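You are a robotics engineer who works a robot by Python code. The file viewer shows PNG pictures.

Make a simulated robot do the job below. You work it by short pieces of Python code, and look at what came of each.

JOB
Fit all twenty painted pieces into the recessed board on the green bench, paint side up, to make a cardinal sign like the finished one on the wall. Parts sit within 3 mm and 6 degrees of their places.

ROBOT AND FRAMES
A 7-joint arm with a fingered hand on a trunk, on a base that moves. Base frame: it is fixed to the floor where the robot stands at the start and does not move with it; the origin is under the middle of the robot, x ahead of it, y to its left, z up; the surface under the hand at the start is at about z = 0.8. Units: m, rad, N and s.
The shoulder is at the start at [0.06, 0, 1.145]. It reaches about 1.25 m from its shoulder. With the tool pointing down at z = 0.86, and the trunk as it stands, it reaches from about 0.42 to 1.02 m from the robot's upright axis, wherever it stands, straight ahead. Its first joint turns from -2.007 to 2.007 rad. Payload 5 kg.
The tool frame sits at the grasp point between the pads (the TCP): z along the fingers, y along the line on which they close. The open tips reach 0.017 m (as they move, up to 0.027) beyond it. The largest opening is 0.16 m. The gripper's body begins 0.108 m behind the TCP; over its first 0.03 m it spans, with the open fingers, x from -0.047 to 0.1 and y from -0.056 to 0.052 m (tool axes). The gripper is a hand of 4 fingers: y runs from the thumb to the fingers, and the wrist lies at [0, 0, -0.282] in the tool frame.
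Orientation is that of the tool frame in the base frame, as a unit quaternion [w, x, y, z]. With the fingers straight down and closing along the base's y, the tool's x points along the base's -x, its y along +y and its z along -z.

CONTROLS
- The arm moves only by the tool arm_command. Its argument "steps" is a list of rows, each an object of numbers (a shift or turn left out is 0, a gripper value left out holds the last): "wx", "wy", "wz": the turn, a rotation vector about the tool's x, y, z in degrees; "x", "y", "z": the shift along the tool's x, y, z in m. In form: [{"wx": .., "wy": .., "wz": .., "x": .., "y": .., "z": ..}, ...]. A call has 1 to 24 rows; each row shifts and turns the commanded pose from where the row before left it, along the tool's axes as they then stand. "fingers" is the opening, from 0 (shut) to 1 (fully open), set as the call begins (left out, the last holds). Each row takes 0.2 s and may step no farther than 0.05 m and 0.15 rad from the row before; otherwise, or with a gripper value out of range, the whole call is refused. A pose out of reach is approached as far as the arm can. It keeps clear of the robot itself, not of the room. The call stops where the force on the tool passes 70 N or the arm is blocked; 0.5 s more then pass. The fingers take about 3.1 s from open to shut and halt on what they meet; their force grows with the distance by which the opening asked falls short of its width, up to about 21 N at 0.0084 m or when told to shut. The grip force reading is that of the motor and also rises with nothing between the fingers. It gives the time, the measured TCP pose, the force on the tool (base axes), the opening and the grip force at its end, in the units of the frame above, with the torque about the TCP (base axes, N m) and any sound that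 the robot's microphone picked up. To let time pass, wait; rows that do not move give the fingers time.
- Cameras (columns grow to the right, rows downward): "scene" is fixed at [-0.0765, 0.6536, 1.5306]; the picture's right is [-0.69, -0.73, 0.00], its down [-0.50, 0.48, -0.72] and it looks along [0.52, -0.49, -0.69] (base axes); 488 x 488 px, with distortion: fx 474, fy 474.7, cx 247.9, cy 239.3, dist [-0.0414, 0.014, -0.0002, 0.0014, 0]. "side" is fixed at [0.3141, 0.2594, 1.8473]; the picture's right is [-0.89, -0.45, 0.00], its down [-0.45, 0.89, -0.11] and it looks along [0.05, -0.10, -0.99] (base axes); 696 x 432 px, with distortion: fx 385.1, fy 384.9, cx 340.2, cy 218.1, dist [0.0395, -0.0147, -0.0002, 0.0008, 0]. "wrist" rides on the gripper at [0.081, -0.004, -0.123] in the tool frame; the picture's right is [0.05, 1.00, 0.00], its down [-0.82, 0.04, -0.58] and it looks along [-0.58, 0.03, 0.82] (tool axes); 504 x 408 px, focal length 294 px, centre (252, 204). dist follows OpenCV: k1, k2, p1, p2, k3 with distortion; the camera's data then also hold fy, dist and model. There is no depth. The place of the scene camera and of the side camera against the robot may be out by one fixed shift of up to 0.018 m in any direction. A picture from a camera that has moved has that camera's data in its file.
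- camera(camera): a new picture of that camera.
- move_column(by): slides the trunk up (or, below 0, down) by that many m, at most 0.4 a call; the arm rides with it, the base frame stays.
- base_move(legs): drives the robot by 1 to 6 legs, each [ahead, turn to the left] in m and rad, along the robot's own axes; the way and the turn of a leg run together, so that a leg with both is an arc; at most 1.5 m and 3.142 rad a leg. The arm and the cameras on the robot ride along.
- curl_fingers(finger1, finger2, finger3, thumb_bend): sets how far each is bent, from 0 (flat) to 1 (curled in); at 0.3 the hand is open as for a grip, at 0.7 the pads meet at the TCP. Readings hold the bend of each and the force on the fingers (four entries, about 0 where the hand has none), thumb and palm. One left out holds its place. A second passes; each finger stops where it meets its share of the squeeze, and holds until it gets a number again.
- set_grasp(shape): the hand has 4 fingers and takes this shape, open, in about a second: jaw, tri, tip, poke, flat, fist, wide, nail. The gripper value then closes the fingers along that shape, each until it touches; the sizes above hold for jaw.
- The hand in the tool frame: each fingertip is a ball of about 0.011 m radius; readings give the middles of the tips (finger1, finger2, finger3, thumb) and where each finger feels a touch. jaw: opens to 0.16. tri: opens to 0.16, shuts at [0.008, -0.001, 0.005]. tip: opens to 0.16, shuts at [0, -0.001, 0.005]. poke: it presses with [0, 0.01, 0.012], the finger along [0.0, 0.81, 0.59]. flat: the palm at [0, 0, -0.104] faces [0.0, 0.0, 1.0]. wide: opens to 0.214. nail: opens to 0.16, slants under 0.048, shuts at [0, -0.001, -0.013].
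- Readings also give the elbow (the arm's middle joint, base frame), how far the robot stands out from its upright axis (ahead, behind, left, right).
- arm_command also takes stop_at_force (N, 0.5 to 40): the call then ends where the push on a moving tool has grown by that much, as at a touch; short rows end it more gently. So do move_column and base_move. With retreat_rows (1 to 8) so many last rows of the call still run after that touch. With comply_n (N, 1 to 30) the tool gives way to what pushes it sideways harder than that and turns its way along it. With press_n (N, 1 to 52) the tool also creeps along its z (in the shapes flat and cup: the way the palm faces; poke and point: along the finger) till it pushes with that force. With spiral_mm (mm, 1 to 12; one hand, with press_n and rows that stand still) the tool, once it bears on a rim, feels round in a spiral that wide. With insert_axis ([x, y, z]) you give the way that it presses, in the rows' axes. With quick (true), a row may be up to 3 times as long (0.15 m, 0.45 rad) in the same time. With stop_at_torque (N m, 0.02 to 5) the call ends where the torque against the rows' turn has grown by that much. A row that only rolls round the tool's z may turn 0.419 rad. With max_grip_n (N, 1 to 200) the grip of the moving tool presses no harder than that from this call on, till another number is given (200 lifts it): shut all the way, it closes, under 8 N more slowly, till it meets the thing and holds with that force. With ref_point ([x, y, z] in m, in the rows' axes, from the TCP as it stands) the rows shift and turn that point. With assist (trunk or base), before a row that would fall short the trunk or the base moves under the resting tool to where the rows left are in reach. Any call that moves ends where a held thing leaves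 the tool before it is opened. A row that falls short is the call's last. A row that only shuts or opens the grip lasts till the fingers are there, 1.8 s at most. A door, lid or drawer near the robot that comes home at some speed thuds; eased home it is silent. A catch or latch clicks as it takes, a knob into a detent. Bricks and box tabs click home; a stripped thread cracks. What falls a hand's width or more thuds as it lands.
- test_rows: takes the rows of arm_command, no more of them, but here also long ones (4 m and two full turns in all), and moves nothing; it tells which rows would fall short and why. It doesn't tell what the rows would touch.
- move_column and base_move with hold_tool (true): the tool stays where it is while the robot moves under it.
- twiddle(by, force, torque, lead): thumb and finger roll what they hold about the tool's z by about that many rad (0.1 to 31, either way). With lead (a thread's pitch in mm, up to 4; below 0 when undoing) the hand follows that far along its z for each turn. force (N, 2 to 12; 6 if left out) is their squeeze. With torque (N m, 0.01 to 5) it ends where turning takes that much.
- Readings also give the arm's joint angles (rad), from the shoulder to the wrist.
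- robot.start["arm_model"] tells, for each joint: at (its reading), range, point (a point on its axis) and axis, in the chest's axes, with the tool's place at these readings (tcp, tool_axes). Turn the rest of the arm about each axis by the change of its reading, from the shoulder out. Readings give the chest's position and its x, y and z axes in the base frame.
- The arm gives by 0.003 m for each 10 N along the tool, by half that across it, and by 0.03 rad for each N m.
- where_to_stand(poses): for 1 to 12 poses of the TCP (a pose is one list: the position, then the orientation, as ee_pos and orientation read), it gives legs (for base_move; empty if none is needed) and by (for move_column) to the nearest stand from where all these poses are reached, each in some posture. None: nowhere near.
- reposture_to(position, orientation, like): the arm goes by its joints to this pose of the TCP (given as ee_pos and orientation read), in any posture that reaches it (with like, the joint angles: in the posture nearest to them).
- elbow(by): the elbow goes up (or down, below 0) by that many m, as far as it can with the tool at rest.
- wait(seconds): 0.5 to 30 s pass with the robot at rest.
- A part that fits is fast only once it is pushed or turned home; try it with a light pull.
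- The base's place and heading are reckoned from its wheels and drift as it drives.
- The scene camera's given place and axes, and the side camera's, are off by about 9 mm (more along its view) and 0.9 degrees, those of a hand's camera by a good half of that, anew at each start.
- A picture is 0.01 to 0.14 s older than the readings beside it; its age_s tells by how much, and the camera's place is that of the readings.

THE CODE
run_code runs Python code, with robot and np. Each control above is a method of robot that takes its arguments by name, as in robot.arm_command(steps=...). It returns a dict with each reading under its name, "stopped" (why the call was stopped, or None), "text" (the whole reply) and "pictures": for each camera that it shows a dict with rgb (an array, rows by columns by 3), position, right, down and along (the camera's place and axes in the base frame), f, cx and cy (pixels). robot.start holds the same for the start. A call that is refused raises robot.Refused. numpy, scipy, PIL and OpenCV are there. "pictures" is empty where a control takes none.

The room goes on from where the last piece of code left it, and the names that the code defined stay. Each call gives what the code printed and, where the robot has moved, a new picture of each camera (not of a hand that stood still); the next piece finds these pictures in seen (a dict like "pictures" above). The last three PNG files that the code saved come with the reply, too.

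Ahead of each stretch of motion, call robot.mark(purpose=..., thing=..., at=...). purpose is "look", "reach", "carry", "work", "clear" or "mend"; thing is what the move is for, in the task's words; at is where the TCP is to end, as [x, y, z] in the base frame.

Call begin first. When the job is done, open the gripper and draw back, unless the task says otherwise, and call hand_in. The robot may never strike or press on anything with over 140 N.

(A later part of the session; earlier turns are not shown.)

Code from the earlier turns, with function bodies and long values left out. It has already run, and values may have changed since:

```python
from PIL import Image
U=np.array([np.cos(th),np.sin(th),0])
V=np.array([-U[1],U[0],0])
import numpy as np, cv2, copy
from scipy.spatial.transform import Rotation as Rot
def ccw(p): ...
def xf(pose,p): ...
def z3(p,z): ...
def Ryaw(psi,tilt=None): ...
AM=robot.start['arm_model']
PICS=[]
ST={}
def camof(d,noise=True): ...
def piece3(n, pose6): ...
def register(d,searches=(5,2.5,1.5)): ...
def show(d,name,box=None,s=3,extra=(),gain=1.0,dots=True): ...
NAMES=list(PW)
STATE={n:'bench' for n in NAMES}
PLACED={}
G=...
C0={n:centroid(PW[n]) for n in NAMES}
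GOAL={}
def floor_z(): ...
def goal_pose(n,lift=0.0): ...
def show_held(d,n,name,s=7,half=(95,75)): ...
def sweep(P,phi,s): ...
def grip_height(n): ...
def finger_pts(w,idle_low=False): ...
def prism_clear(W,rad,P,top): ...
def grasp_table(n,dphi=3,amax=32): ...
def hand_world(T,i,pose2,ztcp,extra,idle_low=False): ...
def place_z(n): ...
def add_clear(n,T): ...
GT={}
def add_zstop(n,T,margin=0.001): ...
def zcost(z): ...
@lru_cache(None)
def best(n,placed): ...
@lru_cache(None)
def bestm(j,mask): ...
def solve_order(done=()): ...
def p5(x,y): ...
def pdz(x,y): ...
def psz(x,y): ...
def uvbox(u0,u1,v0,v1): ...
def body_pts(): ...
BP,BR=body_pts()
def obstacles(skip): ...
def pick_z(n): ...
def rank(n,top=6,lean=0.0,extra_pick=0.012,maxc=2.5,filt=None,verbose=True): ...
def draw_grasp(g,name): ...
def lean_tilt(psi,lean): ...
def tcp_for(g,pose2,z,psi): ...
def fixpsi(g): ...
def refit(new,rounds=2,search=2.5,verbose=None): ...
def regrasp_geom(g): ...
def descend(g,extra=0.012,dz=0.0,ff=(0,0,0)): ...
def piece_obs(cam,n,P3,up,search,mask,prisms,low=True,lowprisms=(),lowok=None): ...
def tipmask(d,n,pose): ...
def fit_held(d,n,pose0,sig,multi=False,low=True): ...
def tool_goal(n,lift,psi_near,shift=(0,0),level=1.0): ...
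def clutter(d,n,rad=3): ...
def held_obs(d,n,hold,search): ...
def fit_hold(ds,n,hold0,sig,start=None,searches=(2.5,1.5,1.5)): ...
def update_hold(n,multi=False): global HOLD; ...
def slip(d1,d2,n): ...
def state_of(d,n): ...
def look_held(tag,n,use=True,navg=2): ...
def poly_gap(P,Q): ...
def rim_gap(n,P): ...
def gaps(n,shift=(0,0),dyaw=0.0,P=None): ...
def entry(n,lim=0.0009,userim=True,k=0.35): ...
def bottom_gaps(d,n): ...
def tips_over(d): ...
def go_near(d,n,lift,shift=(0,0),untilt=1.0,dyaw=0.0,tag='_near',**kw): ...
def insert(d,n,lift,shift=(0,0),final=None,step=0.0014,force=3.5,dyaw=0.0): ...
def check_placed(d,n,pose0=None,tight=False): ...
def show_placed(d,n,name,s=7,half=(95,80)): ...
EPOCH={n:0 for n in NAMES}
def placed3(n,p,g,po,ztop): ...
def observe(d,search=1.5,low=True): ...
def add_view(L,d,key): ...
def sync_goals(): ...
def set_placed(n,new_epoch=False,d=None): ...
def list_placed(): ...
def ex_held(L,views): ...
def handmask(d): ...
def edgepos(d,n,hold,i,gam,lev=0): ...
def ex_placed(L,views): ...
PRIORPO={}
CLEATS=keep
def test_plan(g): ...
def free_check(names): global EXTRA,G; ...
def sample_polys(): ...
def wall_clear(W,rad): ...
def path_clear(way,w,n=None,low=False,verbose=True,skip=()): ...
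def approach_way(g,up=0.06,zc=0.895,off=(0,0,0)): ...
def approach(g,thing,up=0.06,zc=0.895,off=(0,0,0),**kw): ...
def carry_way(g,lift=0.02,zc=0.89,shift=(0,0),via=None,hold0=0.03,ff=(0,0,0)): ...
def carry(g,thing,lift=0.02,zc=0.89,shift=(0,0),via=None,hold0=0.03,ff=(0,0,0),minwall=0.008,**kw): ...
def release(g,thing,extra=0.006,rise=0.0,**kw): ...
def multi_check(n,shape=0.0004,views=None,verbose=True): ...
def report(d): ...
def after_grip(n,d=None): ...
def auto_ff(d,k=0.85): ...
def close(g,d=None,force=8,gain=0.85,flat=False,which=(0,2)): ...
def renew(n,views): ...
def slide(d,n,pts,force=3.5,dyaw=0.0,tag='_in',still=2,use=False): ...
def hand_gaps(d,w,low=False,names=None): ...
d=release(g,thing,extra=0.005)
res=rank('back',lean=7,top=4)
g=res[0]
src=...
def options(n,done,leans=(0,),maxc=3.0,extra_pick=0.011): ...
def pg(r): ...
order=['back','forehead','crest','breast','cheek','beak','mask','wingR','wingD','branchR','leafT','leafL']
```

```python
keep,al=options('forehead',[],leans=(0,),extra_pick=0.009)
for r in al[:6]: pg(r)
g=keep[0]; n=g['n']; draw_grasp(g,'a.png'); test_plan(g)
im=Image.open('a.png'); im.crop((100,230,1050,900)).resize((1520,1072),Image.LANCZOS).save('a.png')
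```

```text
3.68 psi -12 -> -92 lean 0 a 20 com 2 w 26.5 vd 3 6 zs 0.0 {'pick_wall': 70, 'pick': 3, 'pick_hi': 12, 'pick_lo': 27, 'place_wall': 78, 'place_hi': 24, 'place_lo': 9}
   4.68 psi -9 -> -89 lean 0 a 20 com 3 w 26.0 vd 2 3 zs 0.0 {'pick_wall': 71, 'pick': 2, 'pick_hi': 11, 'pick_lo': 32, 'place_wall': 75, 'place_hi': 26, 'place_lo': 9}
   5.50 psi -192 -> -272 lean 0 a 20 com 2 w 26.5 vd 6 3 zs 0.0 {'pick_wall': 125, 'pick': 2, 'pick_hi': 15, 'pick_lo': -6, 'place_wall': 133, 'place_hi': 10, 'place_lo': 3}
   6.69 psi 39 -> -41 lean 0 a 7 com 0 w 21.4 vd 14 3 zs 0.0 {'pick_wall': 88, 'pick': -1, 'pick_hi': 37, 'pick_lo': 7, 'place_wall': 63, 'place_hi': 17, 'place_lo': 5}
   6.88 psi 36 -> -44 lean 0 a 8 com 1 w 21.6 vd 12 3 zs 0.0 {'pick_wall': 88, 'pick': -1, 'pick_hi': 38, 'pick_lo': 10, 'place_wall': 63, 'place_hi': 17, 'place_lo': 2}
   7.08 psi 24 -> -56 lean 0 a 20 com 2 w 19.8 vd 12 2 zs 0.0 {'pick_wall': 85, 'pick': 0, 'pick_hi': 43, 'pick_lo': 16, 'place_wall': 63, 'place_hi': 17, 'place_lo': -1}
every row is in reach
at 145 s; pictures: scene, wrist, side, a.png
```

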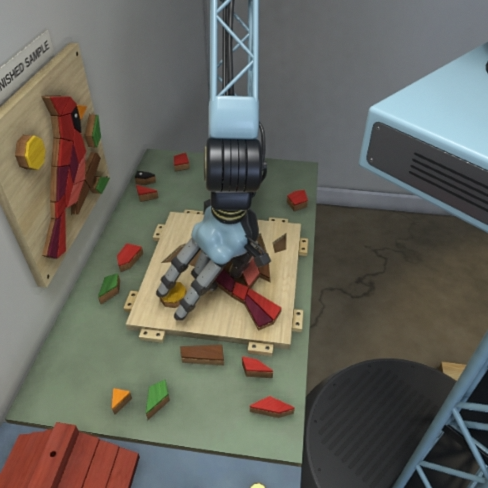

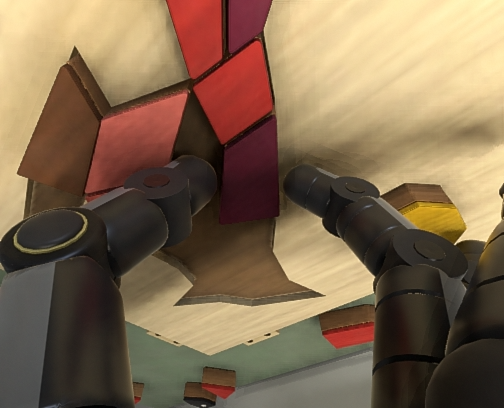

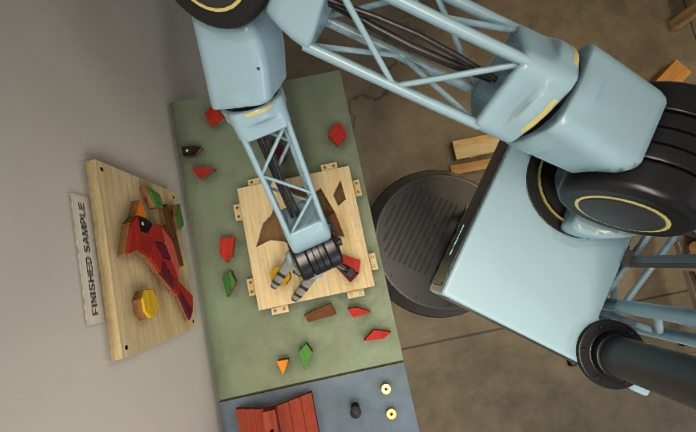

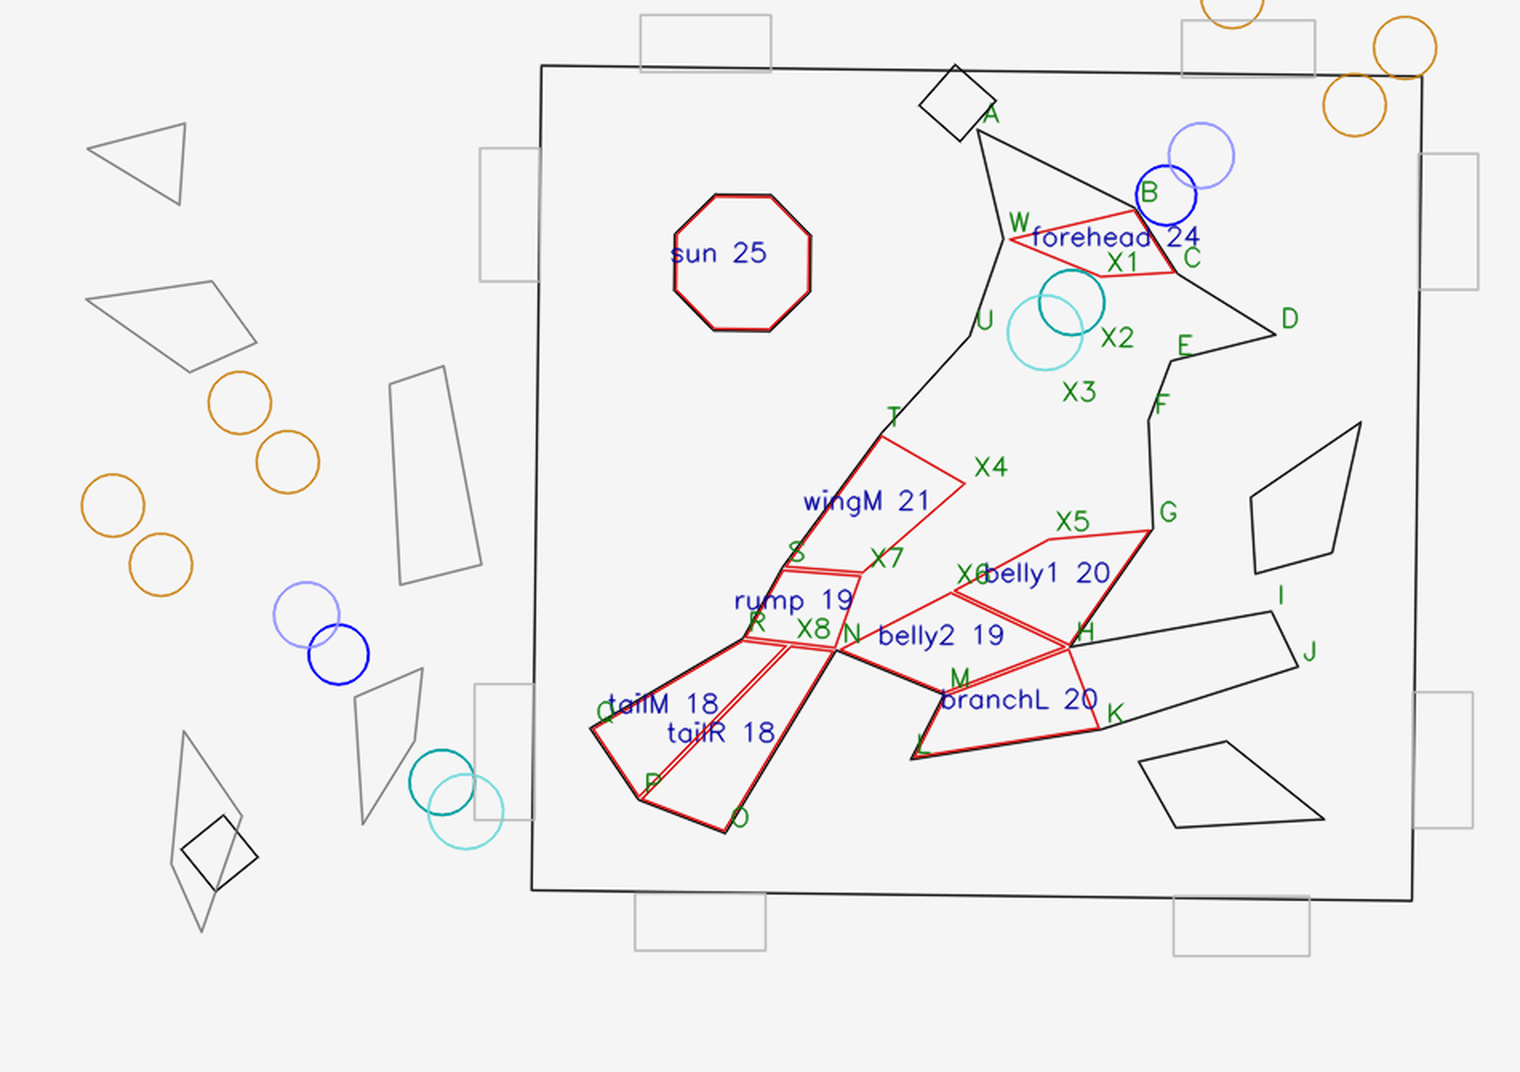

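```python
v=[p for p in PICS if p['tag']=='rump_low'][-1]; cam=camof(v)
print([a for a in dir(cam) if not a.startswith('_')])
def back_z(cam,uv,z):
    return cam.back(np.array(uv,float),z)
b=back_z(cam,(100+853/4-0.5,60+240/4-0.5),G['zt'][0]); print(b)
for h in (0.008,0.010,0.012,0.014): print(h,np.round((cam.proj(np.array(b).ravel()+[0,0,h])+0.5-[100,60])*4))
r=rank('forehead',top=0,maxc=3,extra_pick=0.008,filt=lambda T:np.abs((T['psi']-39+180)%360-180)<7)
for a in sorted(r,key=lambda a:(a['psi0'],a['com'])):
    if a['v2']>0.004 and a['com']<0.0065: pg(a)
```

```text
['R', 'back', 'copy', 'cx', 'cy', 'dist', 'fx', 'fy', 'img', 'pos', 'proj', 'ray']
[0.6427 0.25   0.8009]
0.008 [863. 275.]
0.01 [865. 284.]
0.012 [868. 293.]
0.014 [871. 303.]
   9.04 psi 33 -> -47 lean 0 a 14 com 4 w 22.2 vd 8 4 zs 0.0 {'pick_wall': 89, 'pick': -1, 'pick_hi': 40, 'pick_lo': 12, 'place_wall': 64, 'place_hi': 17, 'place_lo': 0}
   9.40 psi 33 -> -47 lean 0 a 14 com 5 w 22.4 vd 6 5 zs 0.0 {'pick_wall': 89, 'pick': -1, 'pick_hi': 40, 'pick_lo': 12, 'place_wall': 64, 'place_hi': 17, 'place_lo': 0}
   9.81 psi 33 -> -47 lean 0 a 14 com 6 w 22.6 vd 5 6 zs 0.0 {'pick_wall': 89, 'pick': -1, 'pick_hi': 40, 'pick_lo': 12, 'place_wall': 63, 'place_hi': 17, 'place_lo': 0}
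   7.96 psi 36 -> -44 lean 0 a 8 com 3 w 21.9 vd 10 5 zs 0.0 {'pick_wall': 88, 'pick': -1, 'pick_hi': 38, 'pick_lo': 10, 'place_wall': 63, 'place_hi': 17, 'place_lo': 1}
   8.31 psi 36 -> -44 lean 0 a 8 com 4 w 22.1 vd 9 6 zs 0.0 {'pick_wall': 88, 'pick': -1, 'pick_hi': 38, 'pick_lo': 10, 'place_wall': 63, 'place_hi': 17, 'place_lo': 1}
   8.70 psi 36 -> -44 lean 0 a 8 com 5 w 22.3 vd 8 7 zs 0.0 {'pick_wall': 87, 'pick': -1, 'pick_hi': 39, 'pick_lo': 10, 'place_wall': 63, 'place_hi': 17, 'place_lo': 1}
   9.15 psi 36 -> -44 lean 0 a 8 com 6 w 22.4 vd 7 8 zs 0.0 {'pick_wall': 87, 'pick': -1, 'pick_hi': 39, 'pick_lo': 10, 'place_wall': 63, 'place_hi': 17, 'place_lo': 0}
   7.50 psi 39 -> -41 lean 0 a 7 com 2 w 21.8 vd 12 5 zs 0.0 {'pick_wall': 87, 'pick': -1, 'pick_hi': 37, 'pick_lo': 8, 'place_wall': 63, 'place_hi': 17, 'place_lo': 4}
   7.70 psi 39 -> -41 lean 0 a 7 com 3 w 21.9 vd 11 6 zs 0.0 {'pick_wall': 87, 'pick': -1, 'pick_hi': 37, 'pick_lo': 8, 'place_wall': 62, 'place_hi': 17, 'place_lo': 4}
   7.95 psi 39 -> -41 lean 0 a 7 com 4 w 22.1 vd 10 7 zs 0.0 {'pick_wall': 87, 'pick': -1, 'pick_hi': 37, 'pick_lo': 8, 'place_wall': 62, 'place_hi': 17, 'place_lo': 4}
   8.26 psi 39 -> -41 lean 0 a 7 com 5 w 22.3 vd 9 8 zs 0.0 {'pick_wall': 87, 'pick': -1, 'pick_hi': 37, 'pick_lo': 8, 'place_wall': 62, 'place_hi': 17, 'place_lo': 3}
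   8.63 psi 39 -> -41 lean 0 a 7 com 6 w 22.4 vd 8 9 zs 0.0 {'pick_wall': 87, 'pick': -1, 'pick_hi': 37, 'pick_lo': 8, 'place_wall': 62, 'place_hi': 17, 'place_lo': 3}
   7.62 psi 42 -> -38 lean 0 a 13 com 1 w 21.7 vd 14 5 zs 0.0 {'pick_wall': 88, 'pick': -1, 'pick_hi': 35, 'pick_lo': 5, 'place_wall': 63, 'place_hi': 17, 'place_lo': 7}
   7.76 psi 42 -> -38 lean 0 a 13 com 2 w 21.9 vd 13 6 zs 0.0 {'pick_wall': 88, 'pick': -1, 'pick_hi': 35, 'pick_lo': 5, 'place_wall': 62, 'place_hi': 17, 'place_lo': 8}
   7.96 psi 42 -> -38 lean 0 a 13 com 3 w 22.0 vd 12 7 zs 0.0 {'pick_wall': 88, 'pick': -1, 'pick_hi': 35, 'pick_lo': 5, 'place_wall': 62, 'place_hi': 17, 'place_lo': 7}
   8.20 psi 42 -> -38 lean 0 a 13 com 4 w 22.2 vd 11 8 zs 0.0 {'pick_wall': 87, 'pick': -1, 'pick_hi': 35, 'pick_lo': 6, 'place_wall': 62, 'place_hi': 17, 'place_lo': 7}
   8.50 psi 42 -> -38 lean 0 a 13 com 5 w 22.4 vd 10 9 zs 0.0 {'pick_wall': 87, 'pick': -1, 'pick_hi': 35, 'pick_lo': 6, 'place_wall': 62, 'place_hi': 17, 'place_lo': 6}
   8.86 psi 42 -> -38 lean 0 a 13 com 6 w 22.6 vd 9 10 zs 0.0 {'pick_wall': 87, 'pick': -1, 'pick_hi': 35, 'pick_lo': 6, 'place_wall': 62, 'place_hi': 17, 'place_lo': 6}
   8.88 psi 45 -> -35 lean 0 a 19 com 0 w 21.8 vd 16 5 zs 0.0 {'pick_wall': 90, 'pick': -1, 'pick_hi': 33, 'pick_lo': 3, 'place_wall': 63, 'place_hi': 17, 'place_lo': 2}
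   8.89 psi 45 -> -35 lean 0 a 19 com 1 w 21.9 vd 15 6 zs 0.0 {'pick_wall': 89, 'pick': -1, 'pick_hi': 33, 'pick_lo': 3, 'place_wall': 63, 'place_hi': 17, 'place_lo': 3}
   9.07 psi 45 -> -35 lean 0 a 19 com 1 w 21.6 vd 17 4 zs 0.0 {'pick_wall': 90, 'pick': -1, 'pick_hi': 33, 'pick_lo': 3, 'place_wall': 63, 'place_hi': 17, 'place_lo': 2}
   9.01 psi 45 -> -35 lean 0 a 19 com 2 w 22.1 vd 14 7 zs 0.0 {'pick_wall': 89, 'pick': -1, 'pick_hi': 33, 'pick_lo': 3, 'place_wall': 63, 'place_hi': 17, 'place_lo': 4}
   9.19 psi 45 -> -35 lean 0 a 19 com 3 w 22.3 vd 13 8 zs 0.0 {'pick_wall': 89, 'pick': -1, 'pick_hi': 33, 'pick_lo': 3, 'place_wall': 62, 'place_hi': 17, 'place_lo': 4}
   9.42 psi 45 -> -35 lean 0 a 19 com 4 w 22.5 vd 12 9 zs 0.0 {'pick_wall': 88, 'pick': -1, 'pick_hi': 33, 'pick_lo': 3, 'place_wall': 62, 'place_hi': 17, 'place_lo': 5}
   9.70 psi 45 -> -35 lean 0 a 19 com 5 w 22.6 vd 11 10 zs 0.0 {'pick_wall': 88, 'pick': -1, 'pick_hi': 33, 'pick_lo': 3, 'place_wall': 62, 'place_hi': 17, 'place_lo': 6}
   10.03 psi 45 -> -35 lean 0 a 19 com 6 w 22.8 vd 10 11 zs 0.0 {'pick_wall': 88, 'pick': -1, 'pick_hi': 33, 'pick_lo': 3, 'place_wall': 62, 'place_hi': 17, 'place_lo': 7}
at 145 s; pictures: none, as the robot has not moved
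```

```python
g=[a for a in r if abs(a['psi0']-39)<1 and abs(a['com']-0.003)<0.0006 and a['v2']>0.005][0]; pg(g); n=g['n']; thing='red forehead piece'; test_plan(g)
o=path_clear(approach_way(g)[1],0.034,n)
d=approach(g,thing); L=refit([d],rounds=2,search=3); list_placed()
show(d,'a.png',extra=[(z3(c,0.811),(255,255,0)) for c in CLEATS])
```

```text
7.70 psi 39 -> -41 lean 0 a 7 com 3 w 21.9 vd 11 6 zs 0.0 {'pick_wall': 87, 'pick': -1, 'pick_hi': 37, 'pick_lo': 8, 'place_wall': 62, 'place_hi': 17, 'place_lo': 4}
every row is in reach
   path of 9 rows, opening 34: fingers-wall 96 (row 9), body-wall 141 (row 9), things 20.7 (wingM, row 2)
t 147.2 p [0.229, 0.3524, 0.8865] yaw 38.4 err mm [ 2.3  1.1 -0.2] deg [ 0.4  -0.1  -0.57] F [0.7, 0.6, -0.4] w 0.0346 ff [0.0, 0.0, 0.0, 0.0, 0.0, 0.0] tips [0.0002 0.0266 0.0063] [-0.0005 -0.0302  0.0038] q7 -2.599  
forehead_pre view 174 0.65 dn [ 0.6  0.5  0.9  2.5 -1.8 -0.9] | vis-cmd [ 1.4  0.8 -0. ] [ 0.28 -0.06 -0.68]
he [ 0.0005  0.0037  0.0034  0.003   0.0037 -0.0012] [0.0001 0.0002 0.0002 0.0004 0.0005 0.0006]
zt [0.8009] zb [0.8173] dep [0.0059] tp [0.0046] bias [0.1294]
forehead_pre [ 0.5  0.4  0.8  2.2 -1.5 -0.9] 208 0.48
gaps [0.0007] [0.0001] worst shape [(0.9, 'belly1'), (1.0, 'bird'), (1.0, 'tailM'), (1.1, 'crest')]
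   belly2 [-0.13 -0.04] -1.2 {'rim': 0.6, 'branchL': 0.5, 'tailR': 2.9, 'rump': 1.4, 'belly1': -0.5}
   branchL [-0.7   0.34] 0.06 {'rim': 0.3, 'belly2': 0.5, 'belly1': 0.3}
   rump [ 0.24 -0.42] -0.42 {'rim': 0.8, 'tailM': 1.1, 'tailR': 1.7, 'belly2': 1.4, 'wingM': 2.0}
   belly1 [-1.82 -0.35] -0.27 {'rim': 0.3, 'branchL': 0.3, 'belly2': -0.5}
   tailR [-0.17 -0.42] -0.04 {'rim': 0.4, 'tailM': 2.5, 'rump': 1.7, 'belly2': 2.9}
   wingM [0.17 0.51] -0.37 {'rim': 0.2, 'rump': 2.0}
   tailM [0.07 0.66] 0.09 {'rim': 0.1, 'tailR': 2.5, 'rump': 1.1}
   sun [-0.14  0.2 ] -0.01 {'rim': 0.5}
at 147 s; pictures: scene, wrist, side, a.png
```

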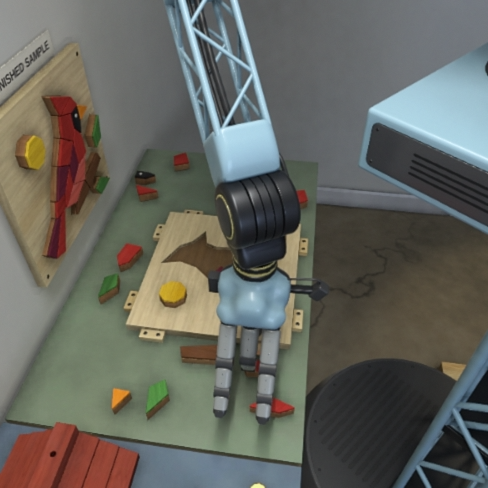

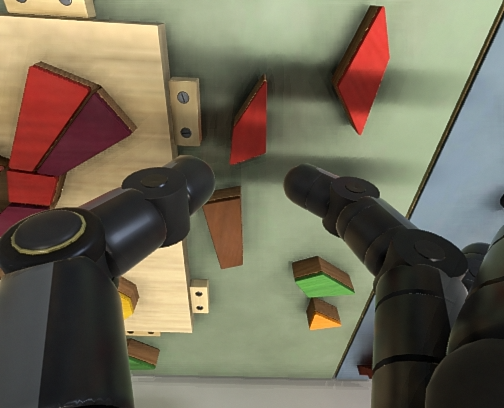

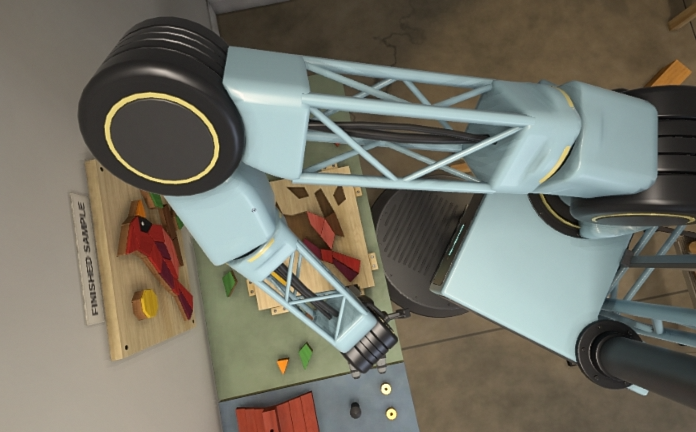

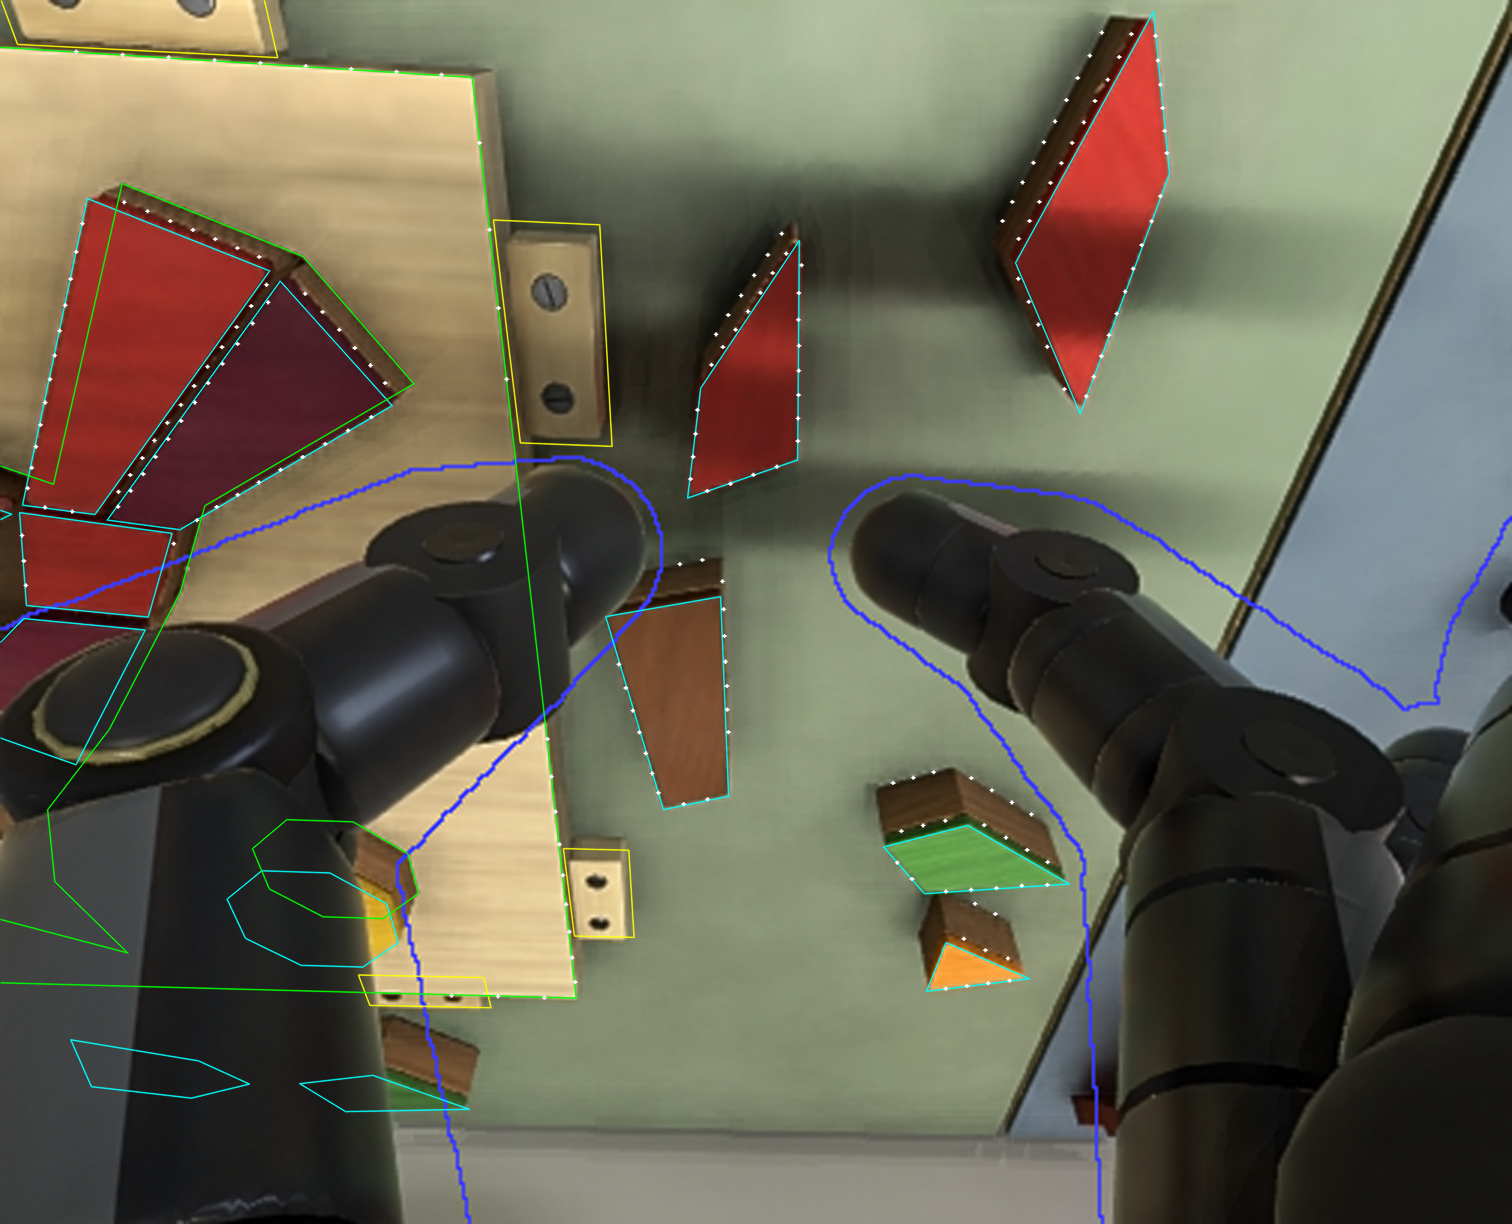

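```python
cam=camof(d); px=lambda x,y:(x/3-0.5,y/3-0.5)
b=np.ravel(cam.back(np.array(px(623,838)),G['zt'][0]))
for h in (0.008,0.010,0.012,0.014): print(h,np.round((cam.proj(b+[0,0,h])+0.5)*3))
for hh in (0.811,0.814):
    Q=ccw(np.array([np.ravel(cam.back(np.array(px(*q)),hh))[:2] for q in ((508,243),(592,246),(600,434),(520,432))])); print(np.round(np.c_[Q@U[:2],Q@V[:2]],4).tolist())
    regrasp_geom(g)
    for dz_ in (0,0.001,0.002):
        p=tcp_for(g,np.r_[C0[n],0],pick_z(n)+dz_,g['psi0']); R=Ryaw(g['psi0']); o=[]
        for ex in (0.008,0.012):
            pts,rad=finger_pts(g['w']+ex); o.append(round(prism_clear(pts@R.T+p,rad,Q,hh).min()*1000,1))
        print(hh,dz_,o)
```

```text
0.008 [620. 856.]
0.01 [620. 861.]
0.012 [619. 866.]
0.014 [618. 871.]
[[-0.0752, 0.4107], [-0.0943, 0.4104], [-0.0951, 0.3678], [-0.0775, 0.3679]]
pinch: w 21.9 angle 7 com 2.9
0.811 0 [np.float64(1.9), np.float64(0.9)]
0.811 0.001 [np.float64(2.7), np.float64(1.8)]
0.811 0.002 [np.float64(3.6), np.float64(2.7)]
[[-0.076, 0.4093], [-0.0948, 0.4091], [-0.0956, 0.3671], [-0.0782, 0.3672]]
pinch: w 21.9 angle 7 com 2.9
0.814 0 [np.float64(-0.9), np.float64(-2.0)]
0.814 0.001 [np.float64(-0.1), np.float64(-1.1)]
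0.814 0.002 [np.float64(0.8), np.float64(-0.2)]
at 147 s; pictures: none, as the robot has not moved
```

```python
def obstacles(skip):
    out=[('board',G['outer'],G['zb'][0])]+[('cleat',c,0.8113) for c in CLEATS]
    for m in NAMES:
        if m==skip: continue
        if STATE[m]=='bench': out.append((m,G[m],G['zt'][0]+G['h'+m+'_'][0]))
        elif STATE[m]=='placed': out.append((m,piece3(m,PLACED[m])[:,:2],PLACED[m][2]))
    return out
g['dz']=0.001
d=descend(g,extra=0.0092,dz=0.001,ff=auto_ff(d)); L=refit([d],rounds=1); show(d,'a.png',(100,60,420,300),4,gain=1.3)
```

```text
pinch: w 21.9 angle 7 com 2.9
t 149.0 p [0.2254, 0.3516, 0.8275] yaw 38.4 err mm [-1.   2.   0.2] deg [ 0.51 -0.06 -0.57] F [-0.4, 0.5, -0.6] w 0.033 ff [0.0, 0.0, 0.0, 0.0, 0.0, 0.0] tips [0.     0.0258 0.0052] [ 0.0002 -0.0284  0.0039] q7 -2.559  
forehead_low view 138 0.59 dn [ 0.4  0.7 -0.1  2.2  2.   1.9] | vis-cmd [-0.9  0.9  1.2] [ 0.49 -0.01 -0.69]
   off the wanted grasp (tool axes) mm [ 1.4  1.5 -0.8]
he [ 0.0005  0.0037  0.0034  0.003   0.0038 -0.0013] [0.0001 0.0002 0.0002 0.0004 0.0005 0.0006]
zt [0.8009] zb [0.8173] dep [0.0059] tp [0.0046] bias [0.1311]
forehead_low [ 0.3  0.6 -0.1  1.6  1.7  1.2] 180 0.51
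gaps [0.0007] [0.0001] worst shape [(0.9, 'bird'), (1.0, 'tailM'), (1.0, 'wingR'), (1.1, 'crest')]
at 149 s; pictures: scene, wrist, side, a.png
```

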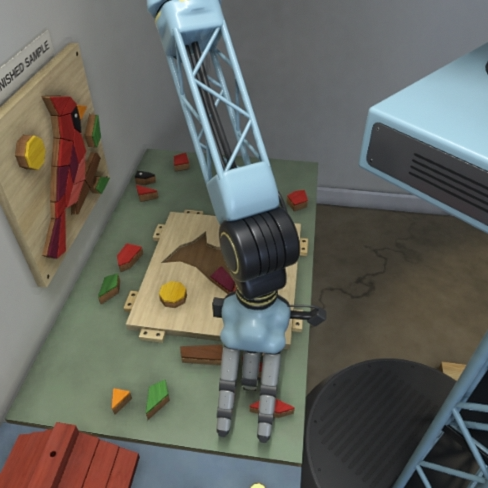

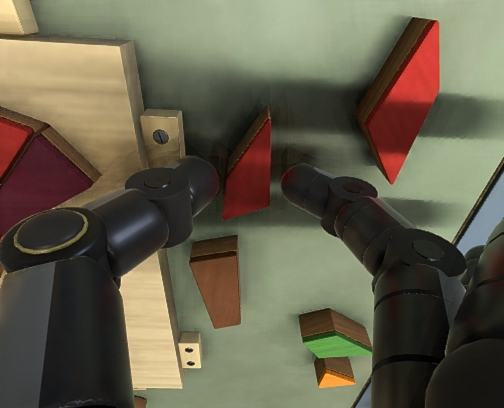

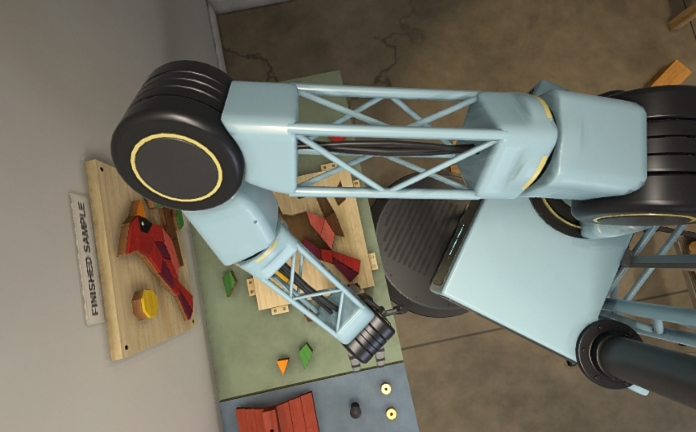

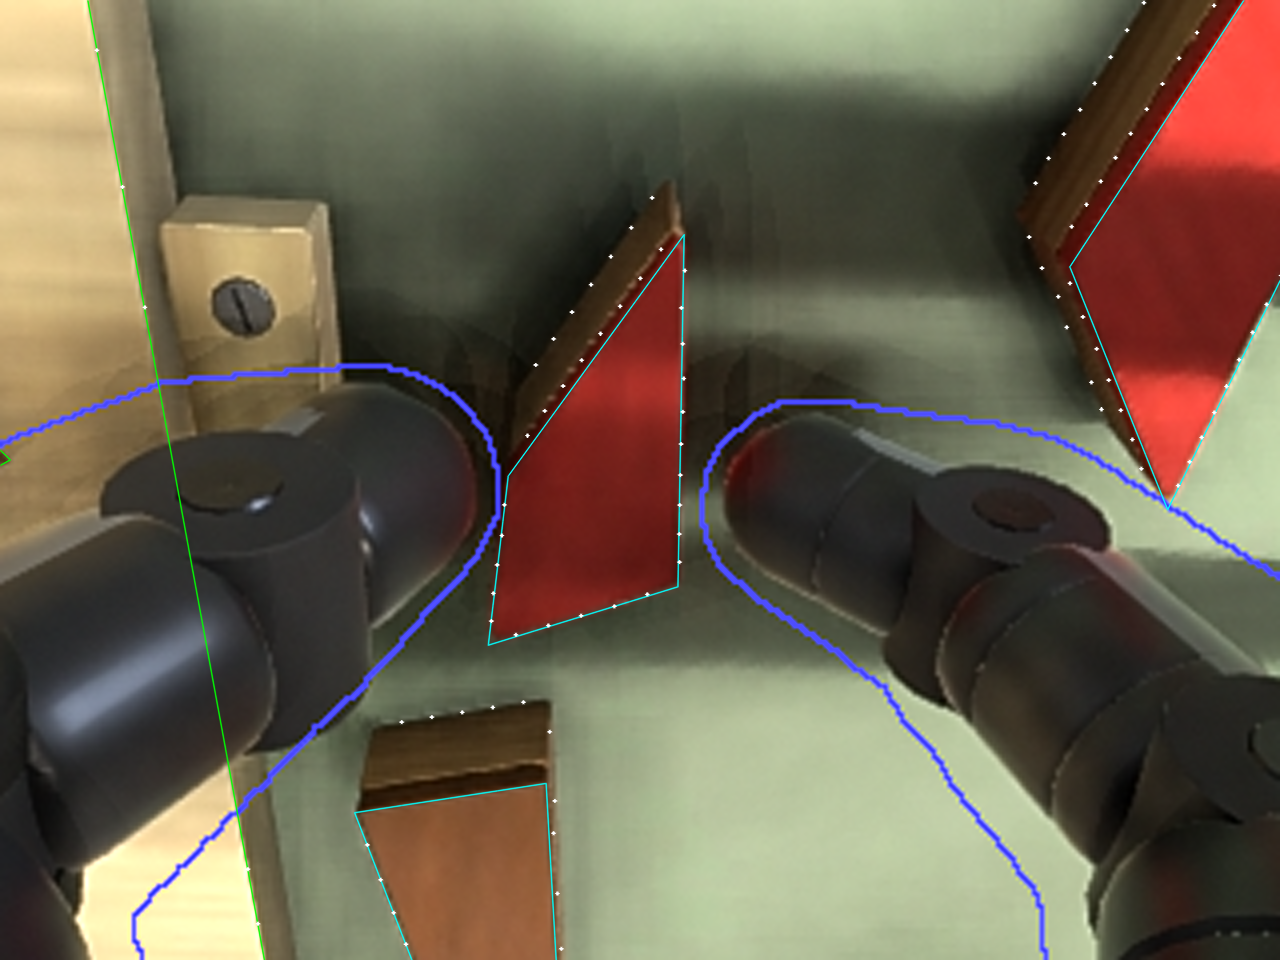

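```python
d=close(g); show_held(d,n,'a.png',s=6,half=(110,90)); sh=entry(n,lim=0.0012)
```

```text
pinch: w 22.0 angle 7 com 2.9
   correction (tool axes) [-1.5 -1.5  0.8]
t 149.9 p [0.2278, 0.35, 0.8288] yaw 38.4 err mm [-0.3  0.6  2.1] deg [ 0.55 -0.17 -0.57] F [-0.7, 0.0, 0.3] w 0.0211 ff [0.1, 1.2, 0.1, 0.1, 1.2, 0.0] tips [0.0011 0.02   0.0063] [ 0.0006 -0.0237  0.0038] q7 -2.562  
    touch [None, [-0.0008, 0.0112, 0.0056], None, [-0.0007, -0.0117, 0.0039]]
   bend [0.0, 0.65, 0.01, 0.64]
t 150.6 p [0.2277, 0.3502, 0.8287] yaw 38.4 err mm [-0.4  0.8  2. ] deg [ 0.55 -0.17 -0.57] F [0.5, -0.5, 1.4] w 0.0187 ff [0.0, 6.4, 0.0, 0.0, 6.4, 0.1] tips [0.0005 0.0182 0.0055] [-0.0001 -0.0224  0.0042] q7 -2.562  
    touch [None, [-0.0021, 0.0095, 0.0054], None, [-0.0007, -0.0112, 0.004]]
   bend [0.12, 0.66, 0.12, 0.65]
forehead_grip view 107 0.55 dn [-1.2 -1.2 -0.5  1.  -0.1  1.1] | vis-cmd [-0.4  0.7  1.6] [ 0.47 -0.09 -0.71]
   hold: n [26] med [0.19] shift [ 0.1 -1.   0.2] turn [0.3 0.3 0.4] sig [0.2 0.1 0.4] [0.4 0.6 0.3]
   entry shift [-1.2 -0.1] {'rim': 1.85} at goal {'rim': 0.74}
at 151 s; pictures: scene, wrist, side, a.png
```

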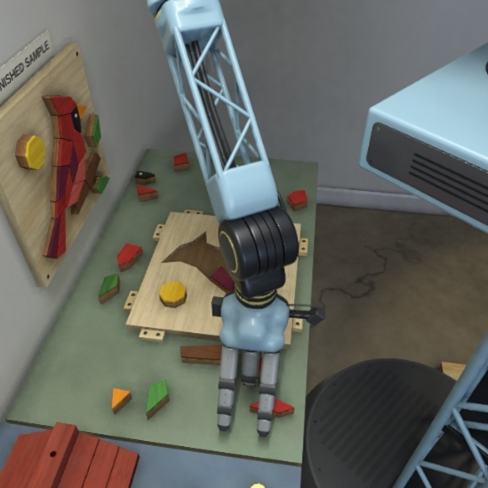

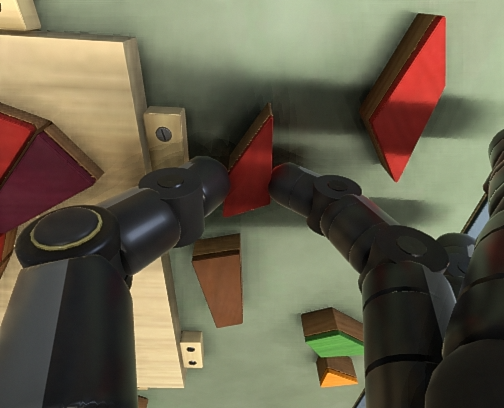

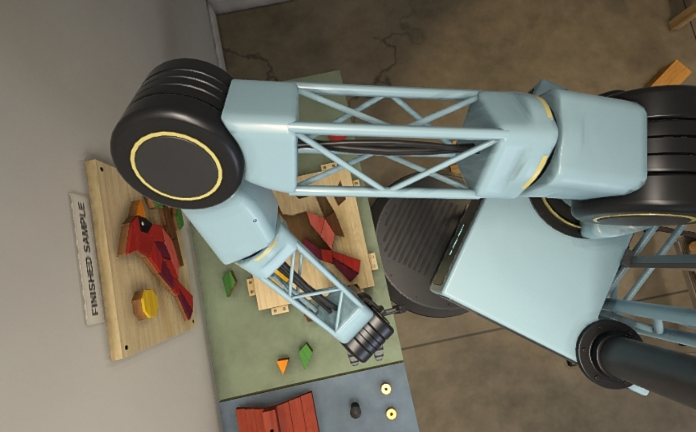

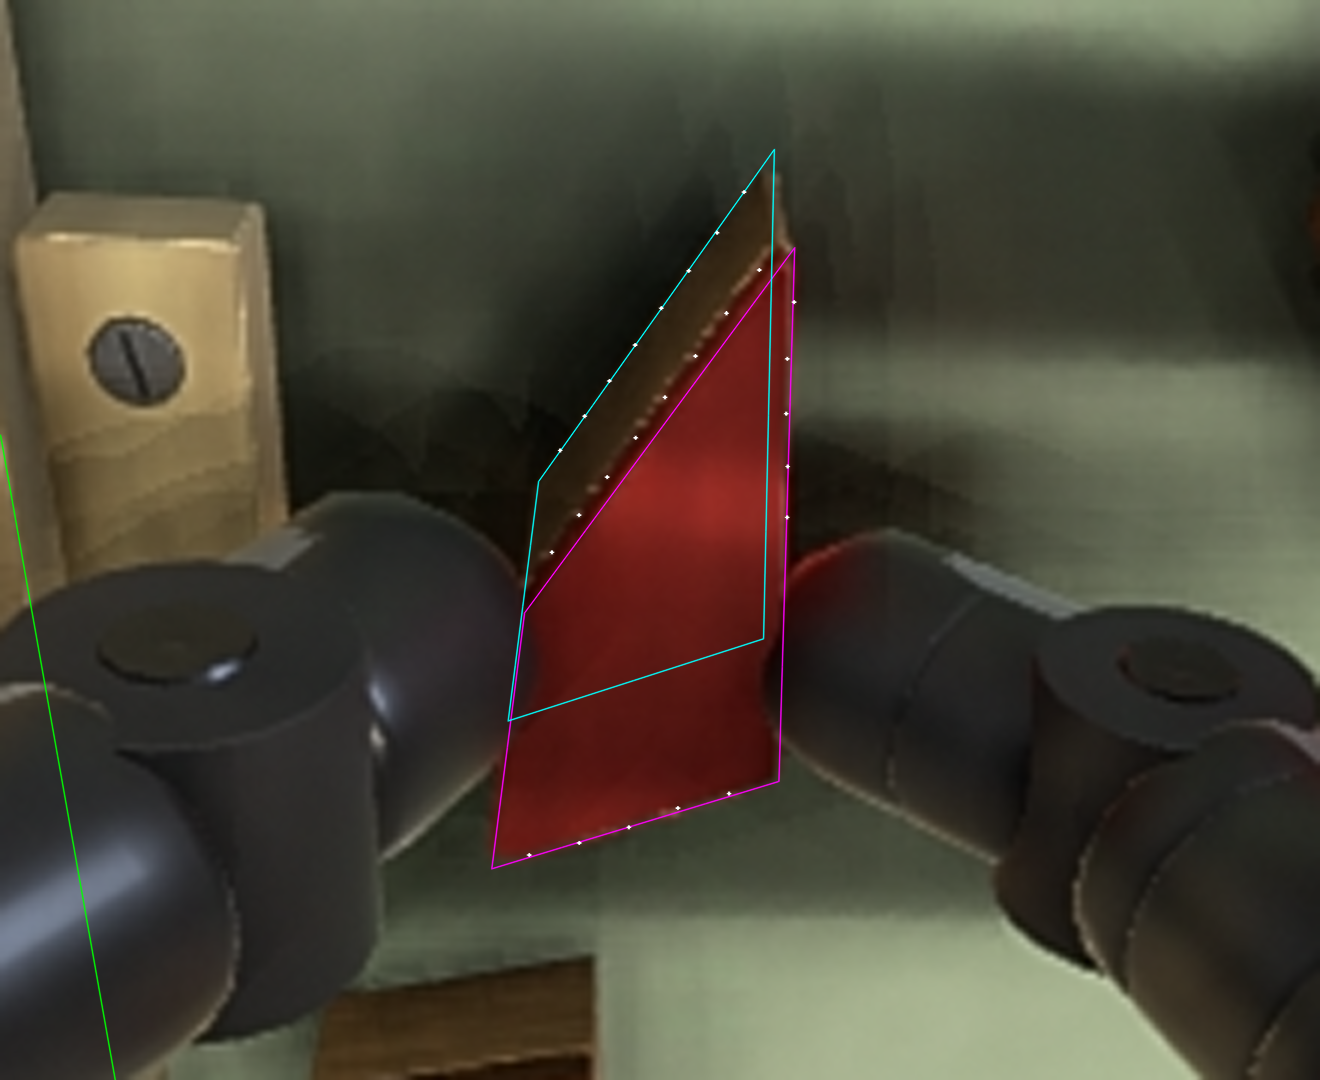

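```python
sh=np.array([-0.0011,0.0002]); d=carry(g,thing,lift=0.011,shift=sh,ff=auto_ff(d,0.5)); L=refit([d],rounds=1); update_hold(n); state_of(d,n); bottom_gaps(d,n); show_held(d,n,'a.png',s=6,half=(110,90)); print(tips_over(d))
```

```text
path of 16 rows, opening 22: fingers-wall 74 (row 13), body-wall 103 (row 14), things 10.0 (wingR, row 2)
t 154.1 p [0.5309, 0.2547, 0.8488] yaw -42.0 err mm [-0.6 -0.9  0.4] deg [ 0.52 -0.24 -0.28] F [-0.1, 0.5, -1.2] w 0.0184 ff [0.0, 6.7, 0.0, 0.0, 6.5, 0.0] tips [0.0005 0.0182 0.0055] [-0.0001 -0.0224  0.0042] q7 -2.15  
    touch [None, [-0.0017, 0.0093, 0.0056], None, [-0.0014, -0.0122, 0.0042]]
   bend [0.26, 0.66, 0.27, 0.65]
forehead_hover view 121 0.43 dn [-0.7 -0.6 -0.6 -0.6 -1.7 -0.3] | vis-cmd [-0.7 -1.   1.2] [ 0.47 -0.22 -0.35]
   last picture alone: n [28] med [0.33] shift [-0.13 -0.2   0.07] turn [-0.1 -0.1  0.3]
   hold: n [28, 28] med [0.53, 0.34] shift [-0.1 -1.2  0.4] turn [ 0.4 -0.   0.8] sig [0.2 0.  0.4] [0.3 0.4 0.1]
   OFF mm [-1.39 -1.23] yaw -0.72 tilt [ 0.2 -0.4] height 10.6 | view sig [0.09 0.05 0.04]
he [ 0.0005  0.0036  0.0034  0.003   0.0038 -0.0013] [0.0001 0.0002 0.0002 0.0004 0.0005 0.0006]
zt [0.8009] zb [0.8173] dep [0.0059] tp [0.0046] bias [0.1323]
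forehead_hover [-0.8 -0.6 -0.5 -1.  -1.3  0. ] 137 0.37
gaps [0.0007] [0.0001] worst shape [(0.9, 'bird'), (0.9, 'tailM'), (1.0, 'crest'), (1.0, 'wingR')]
   hold: n [28, 28] med [0.47, 0.33] shift [-0.1 -1.1  0.4] turn [0.3 0.  0.8] sig [0.2 0.  0.4] [0.3 0.4 0.1]
   OFF mm [-1.39 -1.2 ] yaw -0.72 tilt [ 0.3 -0.5] height 10.6 | view sig [0.09 0.05 0.04]
   gaps of the bottom {'rim': 1.67}
[15.4, 14.0]
at 154 s; pictures: scene, wrist, side, a.png
```

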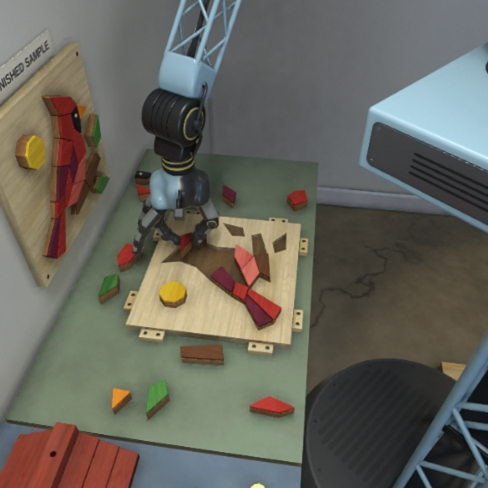

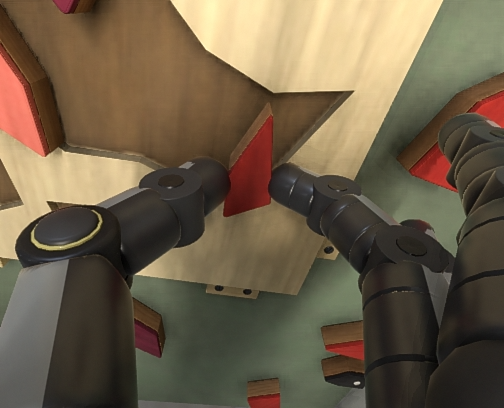

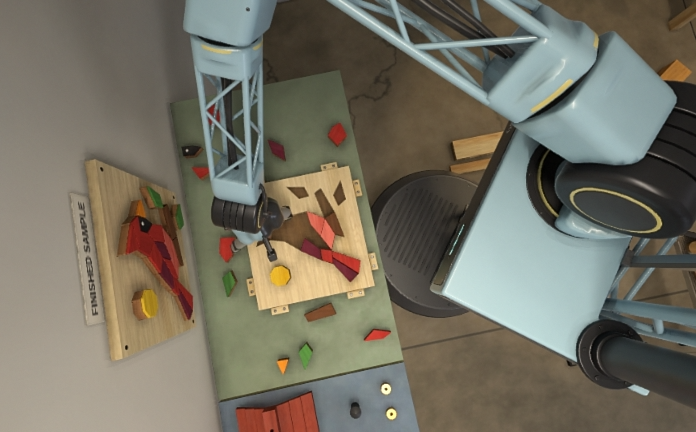

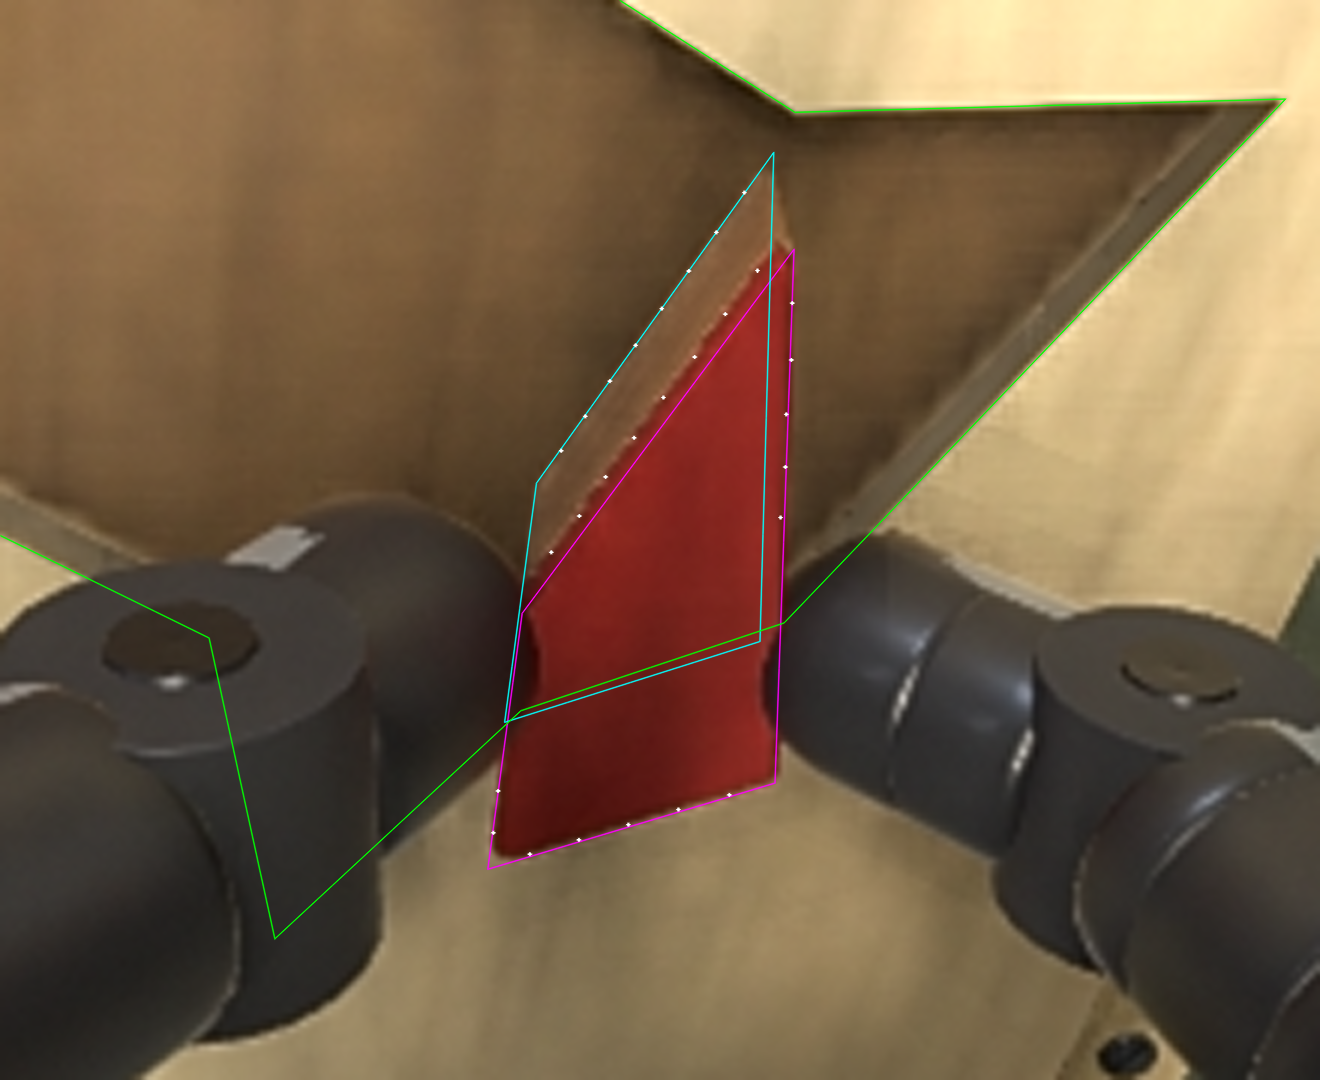

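```python
d=slide(d,n,[(-1.0,-0.3,9.3),(-0.9,0,6.8),(-0.7,0,4.2),(-0.4,0,1.8)],force=4,still=0,use=False); show_held(d,n,'a.png',s=6,half=(110,90))
```

```text
t 155.2 p [0.5321, 0.2563, 0.8418] yaw -41.5 err mm [-0.4 -0.6  2.2] deg [ 0.52 -0.24 -0.49] F [0.3, -0.5, 0.4] w 0.0184 ff [0.0, 6.6, 0.0, 0.1, 6.4, 0.1] tips [0.0005 0.0182 0.0055] [-0.0001 -0.0224  0.0042] q7 -2.157  
    touch [None, [-0.0008, 0.0101, 0.0058], None, [-0.0008, -0.012, 0.0046]]
   mean force None
forehead_in view 93 0.31 dn [-0.5 -1.4  0.1 -1.4 -0.7 -1.4] | vis-cmd [-0.9 -1.2  1.8] [ 0.44 -0.19 -0.57]
   last picture alone: n [20] med [0.32] shift [-0.18 -0.09  0.07] turn [-0.   0.4 -0.2]
   OFF mm [-0.61 -0.29] yaw -0.22 tilt [ 0.2 -0.4] height 2.3 | view sig [0.08 0.05 0.05]
   gaps of the bottom {'rim': 1.23}
   tips over the board (finger, thumb) [7.1, 5.8]
at 155 s; pictures: scene, wrist, side, a.png
```

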